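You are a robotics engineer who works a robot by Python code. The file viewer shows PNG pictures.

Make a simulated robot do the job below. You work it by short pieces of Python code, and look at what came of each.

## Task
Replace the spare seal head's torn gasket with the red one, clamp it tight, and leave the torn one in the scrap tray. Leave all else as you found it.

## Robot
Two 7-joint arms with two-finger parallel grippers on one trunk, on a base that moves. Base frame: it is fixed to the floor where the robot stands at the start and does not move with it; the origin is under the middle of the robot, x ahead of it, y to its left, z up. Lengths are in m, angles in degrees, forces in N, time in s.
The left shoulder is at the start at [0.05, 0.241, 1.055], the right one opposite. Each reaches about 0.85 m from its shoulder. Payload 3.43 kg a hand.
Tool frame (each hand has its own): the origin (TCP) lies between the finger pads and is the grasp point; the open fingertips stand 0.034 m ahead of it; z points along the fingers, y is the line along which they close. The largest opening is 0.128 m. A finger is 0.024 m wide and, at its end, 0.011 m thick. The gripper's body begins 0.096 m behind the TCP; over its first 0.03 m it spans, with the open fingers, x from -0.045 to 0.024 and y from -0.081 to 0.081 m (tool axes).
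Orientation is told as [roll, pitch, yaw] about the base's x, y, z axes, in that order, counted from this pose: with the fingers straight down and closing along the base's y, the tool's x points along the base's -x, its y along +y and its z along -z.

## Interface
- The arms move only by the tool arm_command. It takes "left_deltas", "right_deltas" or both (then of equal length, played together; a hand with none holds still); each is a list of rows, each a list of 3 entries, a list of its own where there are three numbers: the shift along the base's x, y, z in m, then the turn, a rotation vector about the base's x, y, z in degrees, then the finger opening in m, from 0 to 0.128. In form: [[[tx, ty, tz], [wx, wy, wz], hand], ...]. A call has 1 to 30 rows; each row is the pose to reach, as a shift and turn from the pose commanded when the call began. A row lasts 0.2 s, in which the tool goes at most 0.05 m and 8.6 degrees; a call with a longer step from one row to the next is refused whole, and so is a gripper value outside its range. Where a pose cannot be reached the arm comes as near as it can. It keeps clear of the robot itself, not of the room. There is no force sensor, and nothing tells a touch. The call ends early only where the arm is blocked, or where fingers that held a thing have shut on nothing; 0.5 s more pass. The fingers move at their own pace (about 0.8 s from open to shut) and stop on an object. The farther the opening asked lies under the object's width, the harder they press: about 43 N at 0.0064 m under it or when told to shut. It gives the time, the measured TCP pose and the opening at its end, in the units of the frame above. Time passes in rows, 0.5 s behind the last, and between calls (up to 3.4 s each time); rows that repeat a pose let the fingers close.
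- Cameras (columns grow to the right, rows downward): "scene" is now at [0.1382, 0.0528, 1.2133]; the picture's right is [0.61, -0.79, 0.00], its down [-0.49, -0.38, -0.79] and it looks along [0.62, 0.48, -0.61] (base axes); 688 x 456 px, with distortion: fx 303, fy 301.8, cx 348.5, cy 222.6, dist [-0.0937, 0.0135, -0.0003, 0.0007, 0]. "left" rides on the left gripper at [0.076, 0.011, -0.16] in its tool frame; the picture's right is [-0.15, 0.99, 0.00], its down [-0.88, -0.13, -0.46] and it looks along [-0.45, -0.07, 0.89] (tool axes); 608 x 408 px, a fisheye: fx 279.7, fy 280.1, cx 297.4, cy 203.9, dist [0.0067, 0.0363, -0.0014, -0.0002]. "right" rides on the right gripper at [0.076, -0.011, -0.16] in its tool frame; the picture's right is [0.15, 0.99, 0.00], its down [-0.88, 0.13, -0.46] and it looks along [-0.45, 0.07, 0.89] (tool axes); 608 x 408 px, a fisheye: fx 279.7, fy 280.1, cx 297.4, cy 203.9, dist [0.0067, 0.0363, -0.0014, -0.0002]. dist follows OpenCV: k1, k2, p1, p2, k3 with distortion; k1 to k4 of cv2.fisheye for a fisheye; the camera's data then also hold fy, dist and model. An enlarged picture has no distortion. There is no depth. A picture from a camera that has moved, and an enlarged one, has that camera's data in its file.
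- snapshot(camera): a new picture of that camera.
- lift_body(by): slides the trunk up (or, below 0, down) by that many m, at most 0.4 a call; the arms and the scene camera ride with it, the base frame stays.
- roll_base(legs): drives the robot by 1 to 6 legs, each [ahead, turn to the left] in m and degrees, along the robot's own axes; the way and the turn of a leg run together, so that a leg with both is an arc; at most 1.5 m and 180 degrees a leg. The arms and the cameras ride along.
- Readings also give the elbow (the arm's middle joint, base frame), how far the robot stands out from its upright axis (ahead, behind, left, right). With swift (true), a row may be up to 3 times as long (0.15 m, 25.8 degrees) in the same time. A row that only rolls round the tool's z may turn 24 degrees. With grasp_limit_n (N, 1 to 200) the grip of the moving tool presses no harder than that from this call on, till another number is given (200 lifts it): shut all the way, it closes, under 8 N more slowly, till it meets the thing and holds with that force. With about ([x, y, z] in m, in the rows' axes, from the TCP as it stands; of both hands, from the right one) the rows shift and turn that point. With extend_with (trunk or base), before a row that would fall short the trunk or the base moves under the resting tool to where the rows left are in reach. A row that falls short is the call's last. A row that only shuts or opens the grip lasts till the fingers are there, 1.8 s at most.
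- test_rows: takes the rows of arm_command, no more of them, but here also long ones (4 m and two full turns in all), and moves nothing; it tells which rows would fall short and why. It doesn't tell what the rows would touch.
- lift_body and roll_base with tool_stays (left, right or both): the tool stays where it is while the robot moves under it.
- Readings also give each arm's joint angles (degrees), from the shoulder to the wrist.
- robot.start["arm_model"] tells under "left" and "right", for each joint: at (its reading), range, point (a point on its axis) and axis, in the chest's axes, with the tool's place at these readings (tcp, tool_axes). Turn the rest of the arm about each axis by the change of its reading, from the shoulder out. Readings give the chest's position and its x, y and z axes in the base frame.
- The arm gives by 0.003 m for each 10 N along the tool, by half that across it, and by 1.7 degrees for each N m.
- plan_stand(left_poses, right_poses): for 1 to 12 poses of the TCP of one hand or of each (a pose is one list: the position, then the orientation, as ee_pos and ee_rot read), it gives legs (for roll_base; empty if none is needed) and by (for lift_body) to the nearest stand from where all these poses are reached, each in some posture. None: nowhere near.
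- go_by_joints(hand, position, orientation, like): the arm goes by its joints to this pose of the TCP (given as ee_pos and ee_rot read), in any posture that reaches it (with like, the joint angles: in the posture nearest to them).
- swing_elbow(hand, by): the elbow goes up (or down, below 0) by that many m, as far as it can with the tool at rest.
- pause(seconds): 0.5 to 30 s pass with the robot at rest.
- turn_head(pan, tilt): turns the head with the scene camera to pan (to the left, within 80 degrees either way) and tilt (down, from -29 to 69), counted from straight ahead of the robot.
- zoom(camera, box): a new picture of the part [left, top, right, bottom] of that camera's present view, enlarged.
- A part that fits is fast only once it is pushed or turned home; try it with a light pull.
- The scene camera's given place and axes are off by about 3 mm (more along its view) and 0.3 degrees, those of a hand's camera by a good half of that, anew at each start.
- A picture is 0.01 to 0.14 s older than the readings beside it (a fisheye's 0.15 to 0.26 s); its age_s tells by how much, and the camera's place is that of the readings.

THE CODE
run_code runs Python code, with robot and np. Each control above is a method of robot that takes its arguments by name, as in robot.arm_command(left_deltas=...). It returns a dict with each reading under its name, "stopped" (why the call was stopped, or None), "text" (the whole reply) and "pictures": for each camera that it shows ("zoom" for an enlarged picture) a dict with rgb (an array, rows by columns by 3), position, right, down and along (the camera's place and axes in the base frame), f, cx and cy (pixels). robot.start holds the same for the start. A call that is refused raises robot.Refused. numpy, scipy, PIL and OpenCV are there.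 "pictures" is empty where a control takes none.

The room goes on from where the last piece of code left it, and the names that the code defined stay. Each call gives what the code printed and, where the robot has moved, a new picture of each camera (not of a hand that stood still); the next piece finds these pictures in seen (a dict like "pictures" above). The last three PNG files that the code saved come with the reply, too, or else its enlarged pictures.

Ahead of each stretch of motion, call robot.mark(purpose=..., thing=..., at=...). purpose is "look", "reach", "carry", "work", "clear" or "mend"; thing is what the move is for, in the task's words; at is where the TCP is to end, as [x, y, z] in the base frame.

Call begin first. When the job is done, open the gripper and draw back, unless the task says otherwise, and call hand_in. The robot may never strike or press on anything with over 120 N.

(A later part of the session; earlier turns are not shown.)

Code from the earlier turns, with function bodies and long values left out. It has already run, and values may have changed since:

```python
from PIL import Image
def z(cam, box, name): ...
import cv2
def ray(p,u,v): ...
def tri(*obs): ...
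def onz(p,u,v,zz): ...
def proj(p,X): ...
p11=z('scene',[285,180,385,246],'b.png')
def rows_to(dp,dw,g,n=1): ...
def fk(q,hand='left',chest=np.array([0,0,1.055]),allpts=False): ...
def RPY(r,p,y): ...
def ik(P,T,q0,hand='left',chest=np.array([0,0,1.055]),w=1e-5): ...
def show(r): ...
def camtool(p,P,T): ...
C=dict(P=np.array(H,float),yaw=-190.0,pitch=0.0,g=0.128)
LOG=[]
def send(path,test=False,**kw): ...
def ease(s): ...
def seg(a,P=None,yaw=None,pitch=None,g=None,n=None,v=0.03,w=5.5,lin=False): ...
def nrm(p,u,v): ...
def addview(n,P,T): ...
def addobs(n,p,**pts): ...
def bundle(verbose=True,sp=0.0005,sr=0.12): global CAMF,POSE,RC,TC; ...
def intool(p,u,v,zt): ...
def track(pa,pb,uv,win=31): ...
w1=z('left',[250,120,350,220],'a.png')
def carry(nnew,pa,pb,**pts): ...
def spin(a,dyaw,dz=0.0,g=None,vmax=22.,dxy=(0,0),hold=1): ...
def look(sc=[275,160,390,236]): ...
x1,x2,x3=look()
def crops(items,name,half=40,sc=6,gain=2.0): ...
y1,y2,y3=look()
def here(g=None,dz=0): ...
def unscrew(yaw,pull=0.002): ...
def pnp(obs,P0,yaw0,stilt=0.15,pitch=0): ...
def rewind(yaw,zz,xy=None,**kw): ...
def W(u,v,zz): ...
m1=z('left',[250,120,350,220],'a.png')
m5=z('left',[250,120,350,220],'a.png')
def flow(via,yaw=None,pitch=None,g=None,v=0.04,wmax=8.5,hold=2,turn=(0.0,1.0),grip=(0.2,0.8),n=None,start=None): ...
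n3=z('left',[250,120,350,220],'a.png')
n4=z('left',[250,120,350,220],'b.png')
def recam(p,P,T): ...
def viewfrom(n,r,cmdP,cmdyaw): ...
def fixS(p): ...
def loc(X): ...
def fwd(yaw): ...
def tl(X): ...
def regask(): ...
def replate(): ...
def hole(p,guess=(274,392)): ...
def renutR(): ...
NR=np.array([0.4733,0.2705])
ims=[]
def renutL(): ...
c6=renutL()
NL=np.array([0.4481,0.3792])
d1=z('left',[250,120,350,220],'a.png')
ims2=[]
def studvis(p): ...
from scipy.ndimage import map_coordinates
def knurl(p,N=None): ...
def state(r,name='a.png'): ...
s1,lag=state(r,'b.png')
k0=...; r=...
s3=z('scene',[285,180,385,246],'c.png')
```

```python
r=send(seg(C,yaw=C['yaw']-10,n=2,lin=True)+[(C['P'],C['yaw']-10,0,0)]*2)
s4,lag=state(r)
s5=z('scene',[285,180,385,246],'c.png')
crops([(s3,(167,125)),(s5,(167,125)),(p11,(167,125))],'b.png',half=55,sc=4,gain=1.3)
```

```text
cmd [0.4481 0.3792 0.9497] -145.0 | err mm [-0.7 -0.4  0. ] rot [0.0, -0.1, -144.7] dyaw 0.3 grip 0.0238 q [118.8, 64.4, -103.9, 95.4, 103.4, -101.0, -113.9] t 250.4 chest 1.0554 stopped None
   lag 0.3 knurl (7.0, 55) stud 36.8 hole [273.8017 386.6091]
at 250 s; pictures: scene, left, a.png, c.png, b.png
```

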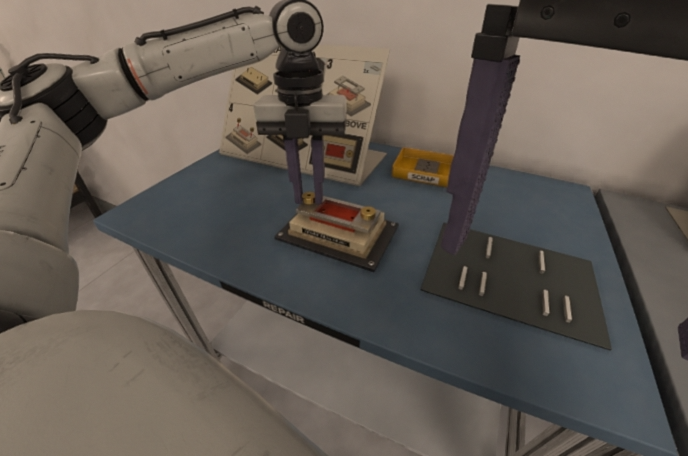

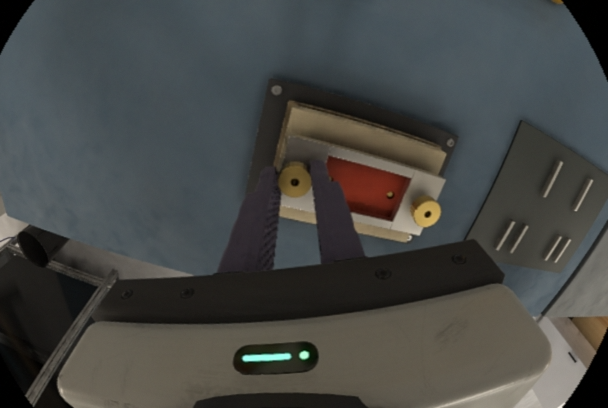

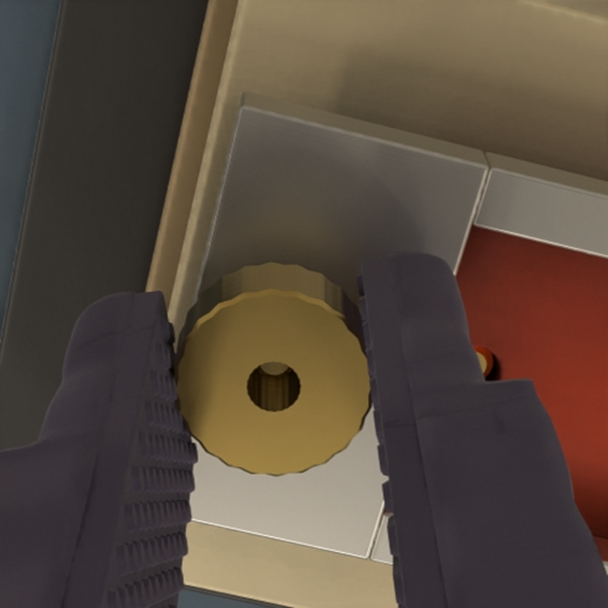

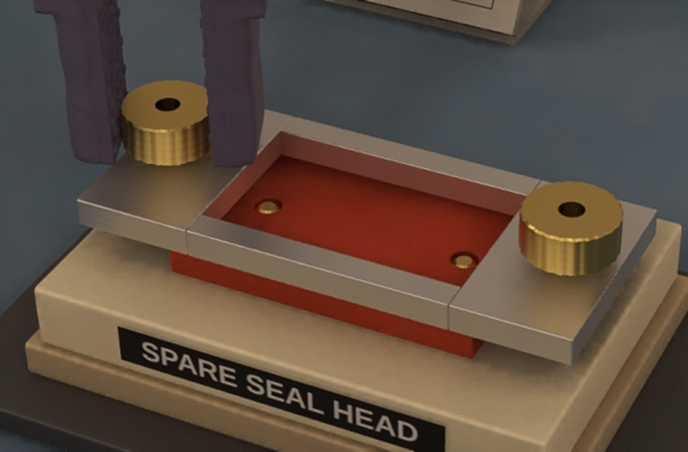

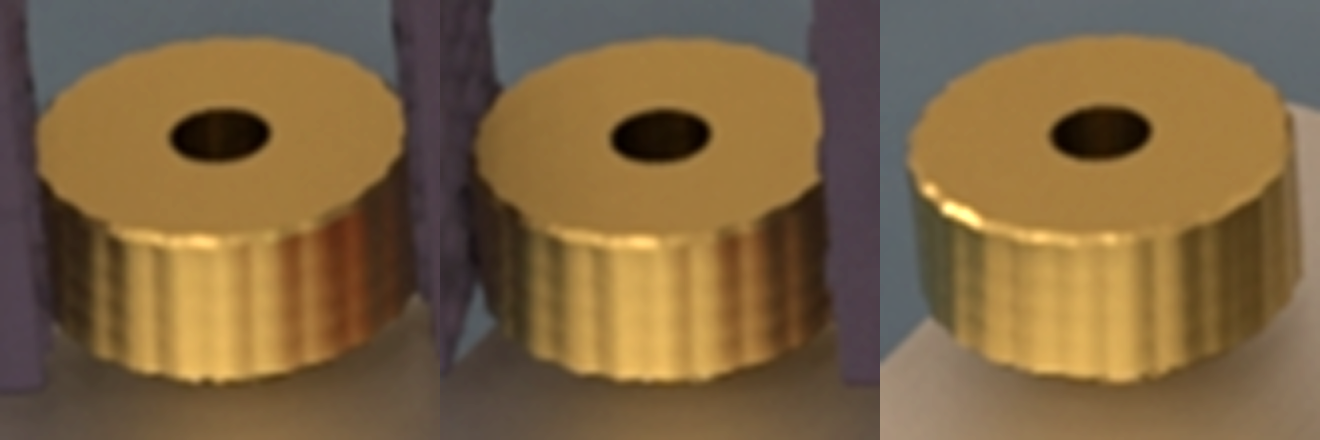

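```python
robot.mark(purpose='clear',thing='left clamp nut',at=[float(x) for x in C['P']])
r=send([here(0.036)])
robot.mark(purpose='reach',thing='right clamp nut',at=[float(NR[0]),float(NR[1]),0.950])
path=flow([np.r_[NL,0.985],np.r_[NR,0.985],np.r_[NR,0.950]],yaw=-5,hold=1)
r=send(path)
p=z('left',[250,120,350,220],'a.png');q,mx=hole(p);off=intool(p,*q,0.0238);print(q,mx,off)
if mx>0.7 and np.linalg.norm(off[:2])<0.003:
    dP=RPY(0,0,C['yaw'])@np.r_[off[:2]*0.5,0]
    pp=seg(C,P=C['P']+dP,g=0.031,n=1)
    r=send(pp+[pp[-1][:3]+(0.0,)],grasp_limit_n=200);s0,_=state(r)
    robot.mark(purpose='work',thing='tighten the right clamp nut',at=[float(NR[0]),float(NR[1]),0.9497])
    r=send(spin(C,-100,-0.0003,vmax=18,hold=1,dxy=NR-C['P'][:2]));s1,lag=state(r,'b.png')
```

```text
cmd [0.4481 0.3792 0.9497] -145.0 | err mm [-0.7 -0.4  0.1] rot [0.0, 0.0, -145.0] dyaw 0.0 grip 0.0356 q [118.8, 64.4, -103.9, 95.4, 103.4, -101.0, -114.2] t 251.2 chest 1.0554 stopped None
cmd [0.4733 0.2705 0.95  ] -5.0 | err mm [ 1.8  1.3 -1.2] rot [-0.1, -0.3, -4.8] dyaw 0.2 grip 0.0356 q [123.4, 48.0, -112.8, 94.5, 111.7, -91.1, 37.5] t 255.3 chest 1.056 stopped None
[270.9537 387.2706] 0.9756134152412415 [ 0.0009 -0.0002  0.0238]
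cmd [0.4728 0.2704 0.95  ] -5.0 | err mm [ 0.3 -1.2  0.1] rot [-0.2, -0.3, -4.9] dyaw 0.1 grip 0.0233 q [123.4, 48.2, -112.8, 94.9, 111.7, -91.1, 37.6] t 256.5 chest 1.056 stopped None
   lag 0.1 knurl (2.2, 55) stud 38.8 hole [275.4123 399.4553]
cmd [0.4733 0.2705 0.9497] -105.0 | err mm [-0.6  0.8 -1.6] rot [0.2, 0.0, -104.8] dyaw 0.2 grip 0.0233 q [116.8, 49.4, -103.5, 94.5, 107.7, -95.8, -60.8] t 258.5 chest 1.0555 stopped None
   lag 0.2 knurl (2.2, 52) stud 37.5 hole [275.5014 399.3374]
at 258 s; pictures: scene, left, a.png, b.png
```

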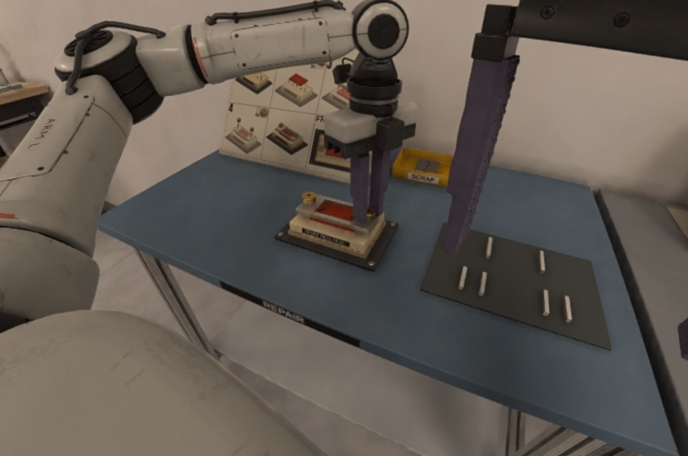

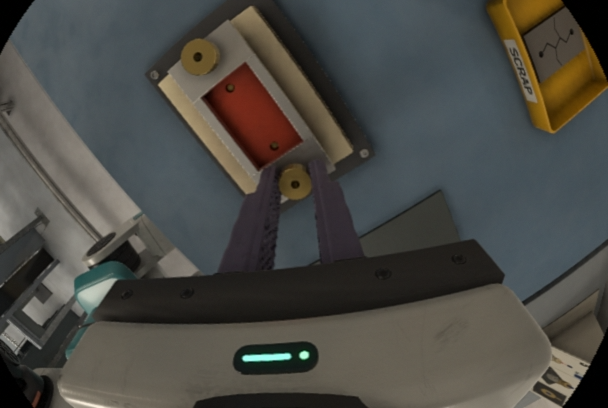

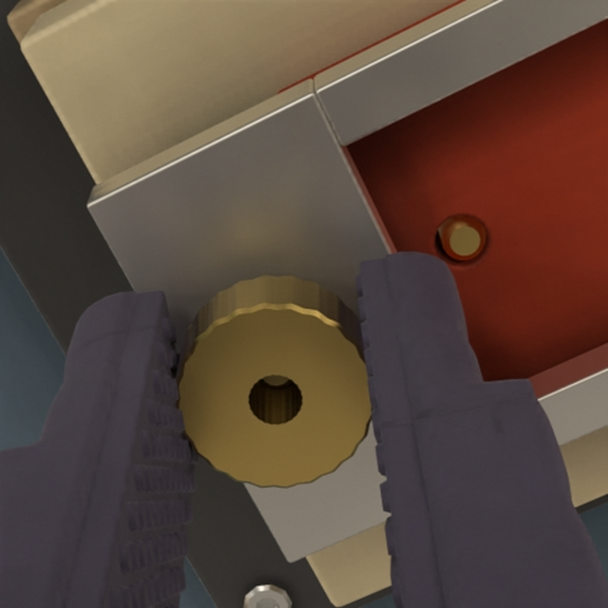

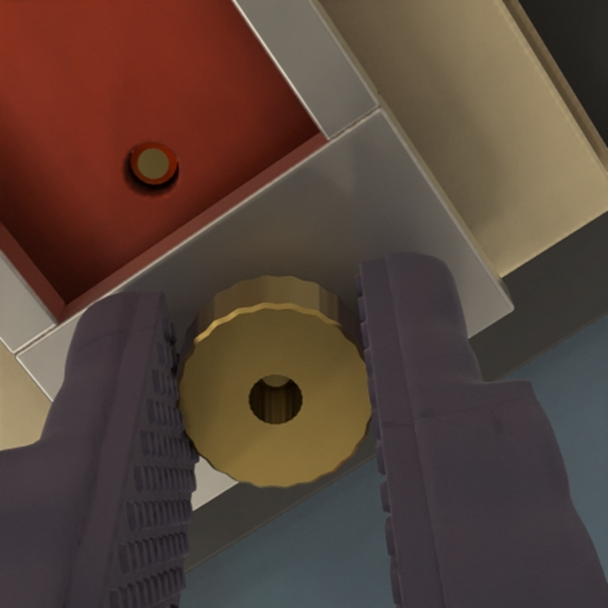

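```python
r=send(spin(C,-68,0,vmax=11,hold=2));s2,lag=state(r);k0=knurl(s2,24)[0]
for i in range(3):
    sa=z('scene',[285,180,385,246],'c.png')
    r=send(seg(C,yaw=C['yaw']-10,n=2,lin=True)+[(C['P'],C['yaw']-10,0,0)]*2)
    s2,lag=state(r);k1=knurl(s2,24)[0];slip=(k0-k1+2)%15-2;print('slip',slip);k0=k1
    if slip>8: break
sb=z('scene',[285,180,385,246],'c.png')
crops([(sa,(571,230)),(sb,(571,230)),(p11,(571,230))],'b.png',half=55,sc=4,gain=1.3)
```

```text
cmd [0.4733 0.2705 0.9497] -173.0 | err mm [-0.4  0.4 -1.7] rot [0.1, 0.1, -172.6] dyaw 0.4 grip 0.0234 q [112.5, 50.0, -97.5, 94.5, 105.2, -98.4, -127.8] t 260.7 chest 1.0559 stopped None
   lag 0.4 knurl (6.1, 53) stud 37.1 hole [275.4785 397.8279]
cmd [0.4733 0.2705 0.9497] -183.0 | err mm [ 0.5 -0.3 -0.9] rot [0.1, -0.2, 177.0] dyaw 0.0 grip 0.0235 q [112.9, 49.6, -98.3, 94.1, 105.6, -98.2, -138.3] t 261.6 chest 1.0562 stopped None
   lag 0.0 knurl (-4.2, 54) stud 37.6 hole [276.3295 403.172 ]
slip 10.3
at 262 s; pictures: scene, left, a.png, c.png, b.png
```

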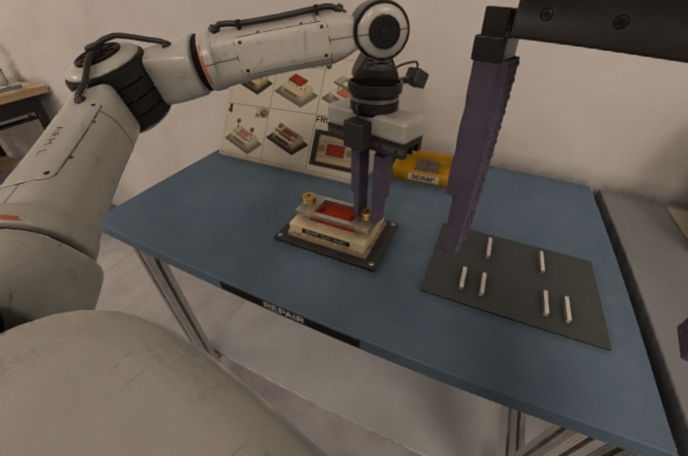

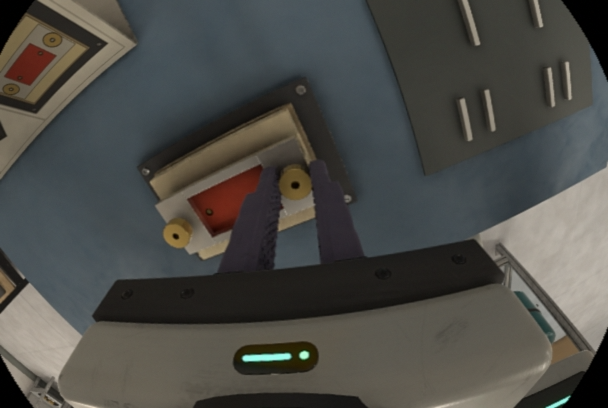

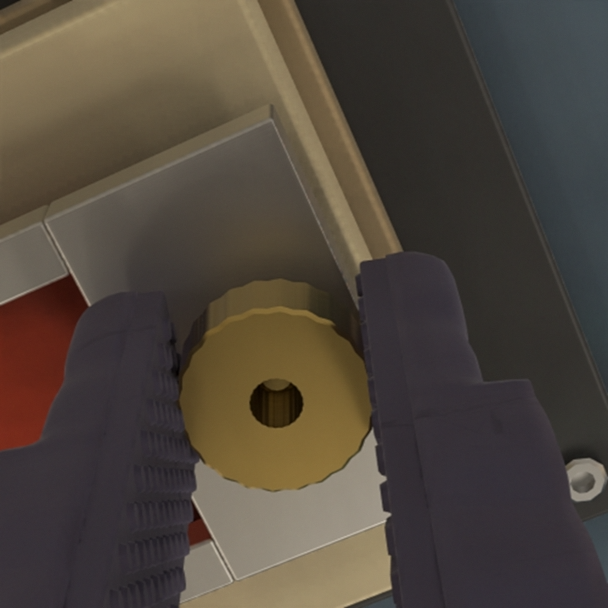

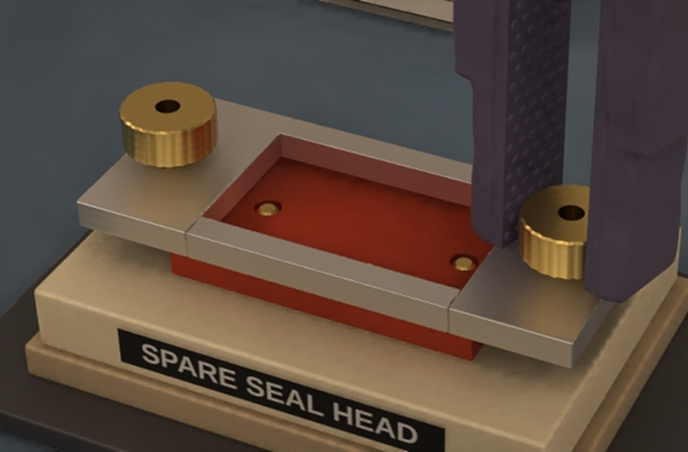

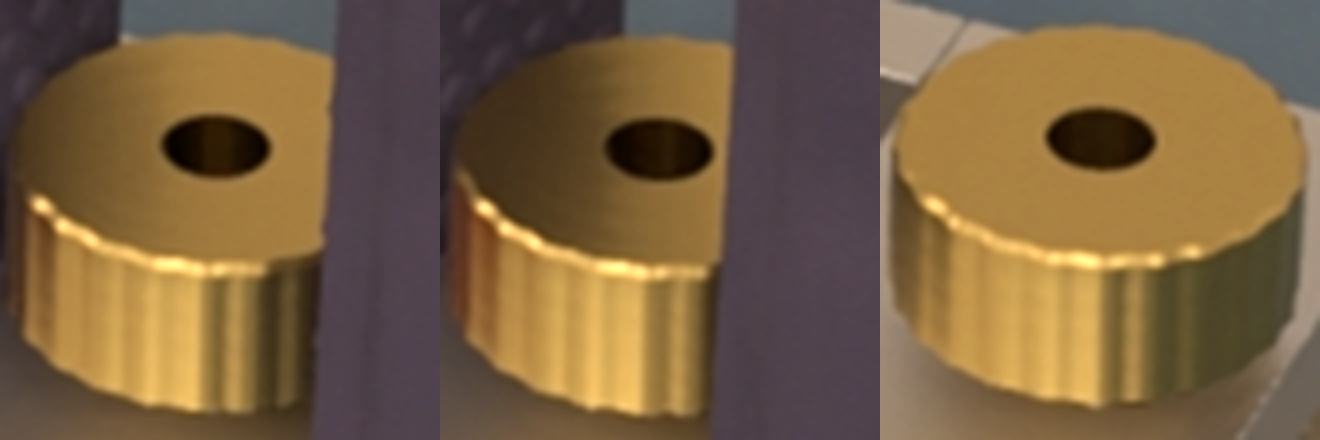

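```python
END=np.array([0.40,0.33,1.06])
robot.mark(purpose='clear',thing='spare seal head',at=[float(x) for x in END])
a=here(0.040)
path=[a]+flow([np.r_[NR,1.02],END],g=0.09,grip=(0.3,0.9),hold=1,start=a)
tx=send(path,test=True);print(tx)
if 'every row' in tx:
    r=send(path)
    z1=z('scene',[285,180,385,246],'a.png');z2=z('scene',[375,125,495,205],'b.png')
    uvs=np.array([(167,103),(571,210),(75,200),(571,340),(120,328),(443,428),(36,288)],float)
    print(track(p11,z1,uvs,21)-uvs)
    Image.fromarray(np.hstack([p11['rgb'],z1['rgb']])).save('c.png')
```

```text
every row is in reach
cmd [0.4  0.33 1.06] -183.0 | err mm [-0.1 -0.3  0.7] rot [0.2, -0.1, 176.9] dyaw -0.1 grip 0.0899 q [132.0, 59.0, -99.8, 97.0, 115.6, -113.0, -141.5] t 264.1 chest 1.0549 stopped None
[[-0.2807 -2.2269]
 [-0.0738 -2.4806]
 [ 2.352  -2.4715]
 [ 2.5994 -2.3756]
 [-0.4033 -2.5177]
 [-0.2492 -2.6869]
 [-0.4056 -2.3075]]
at 264 s; pictures: scene, left, a.png, b.png, c.png
```

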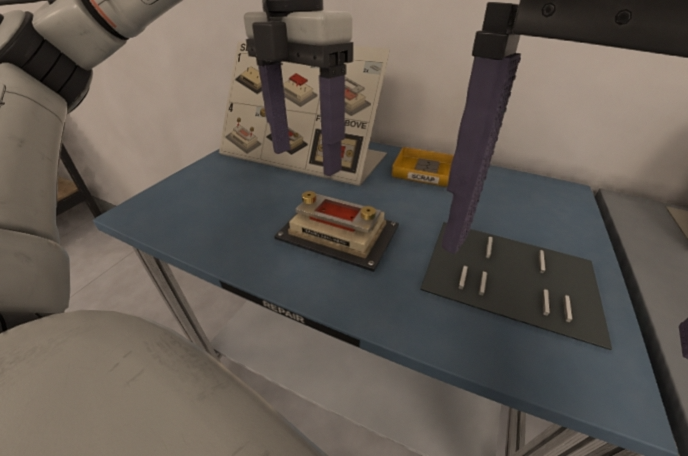

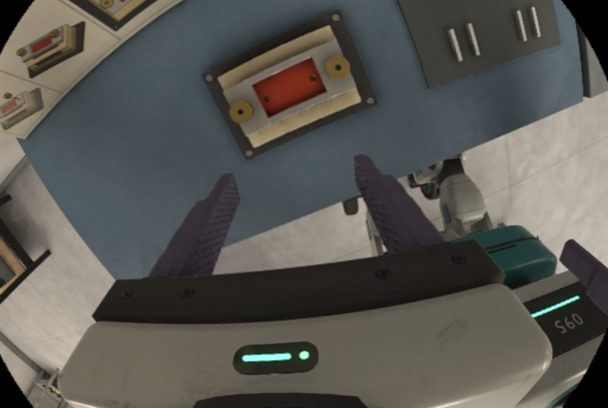

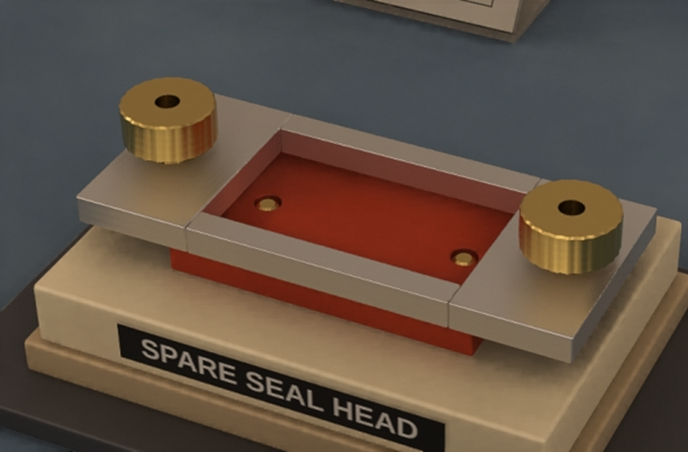

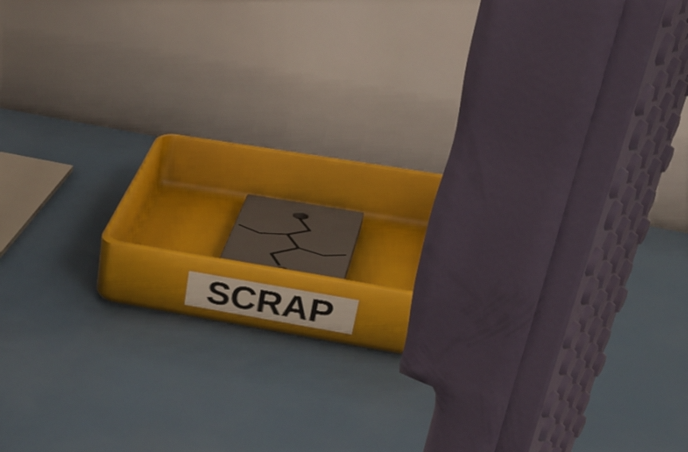

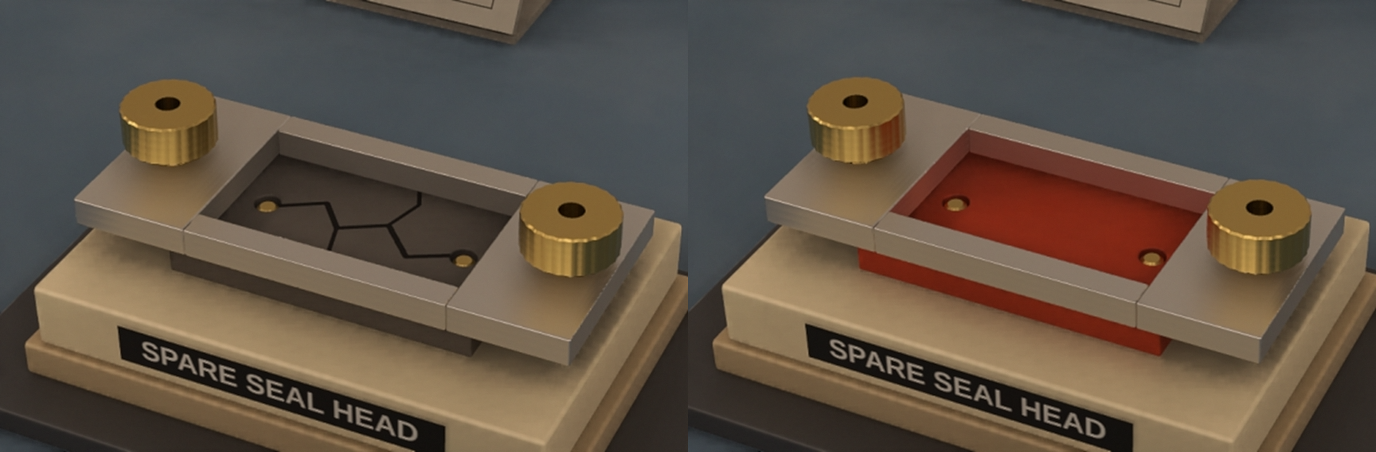

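Request:
hand_in()

```text
Handed in.
```

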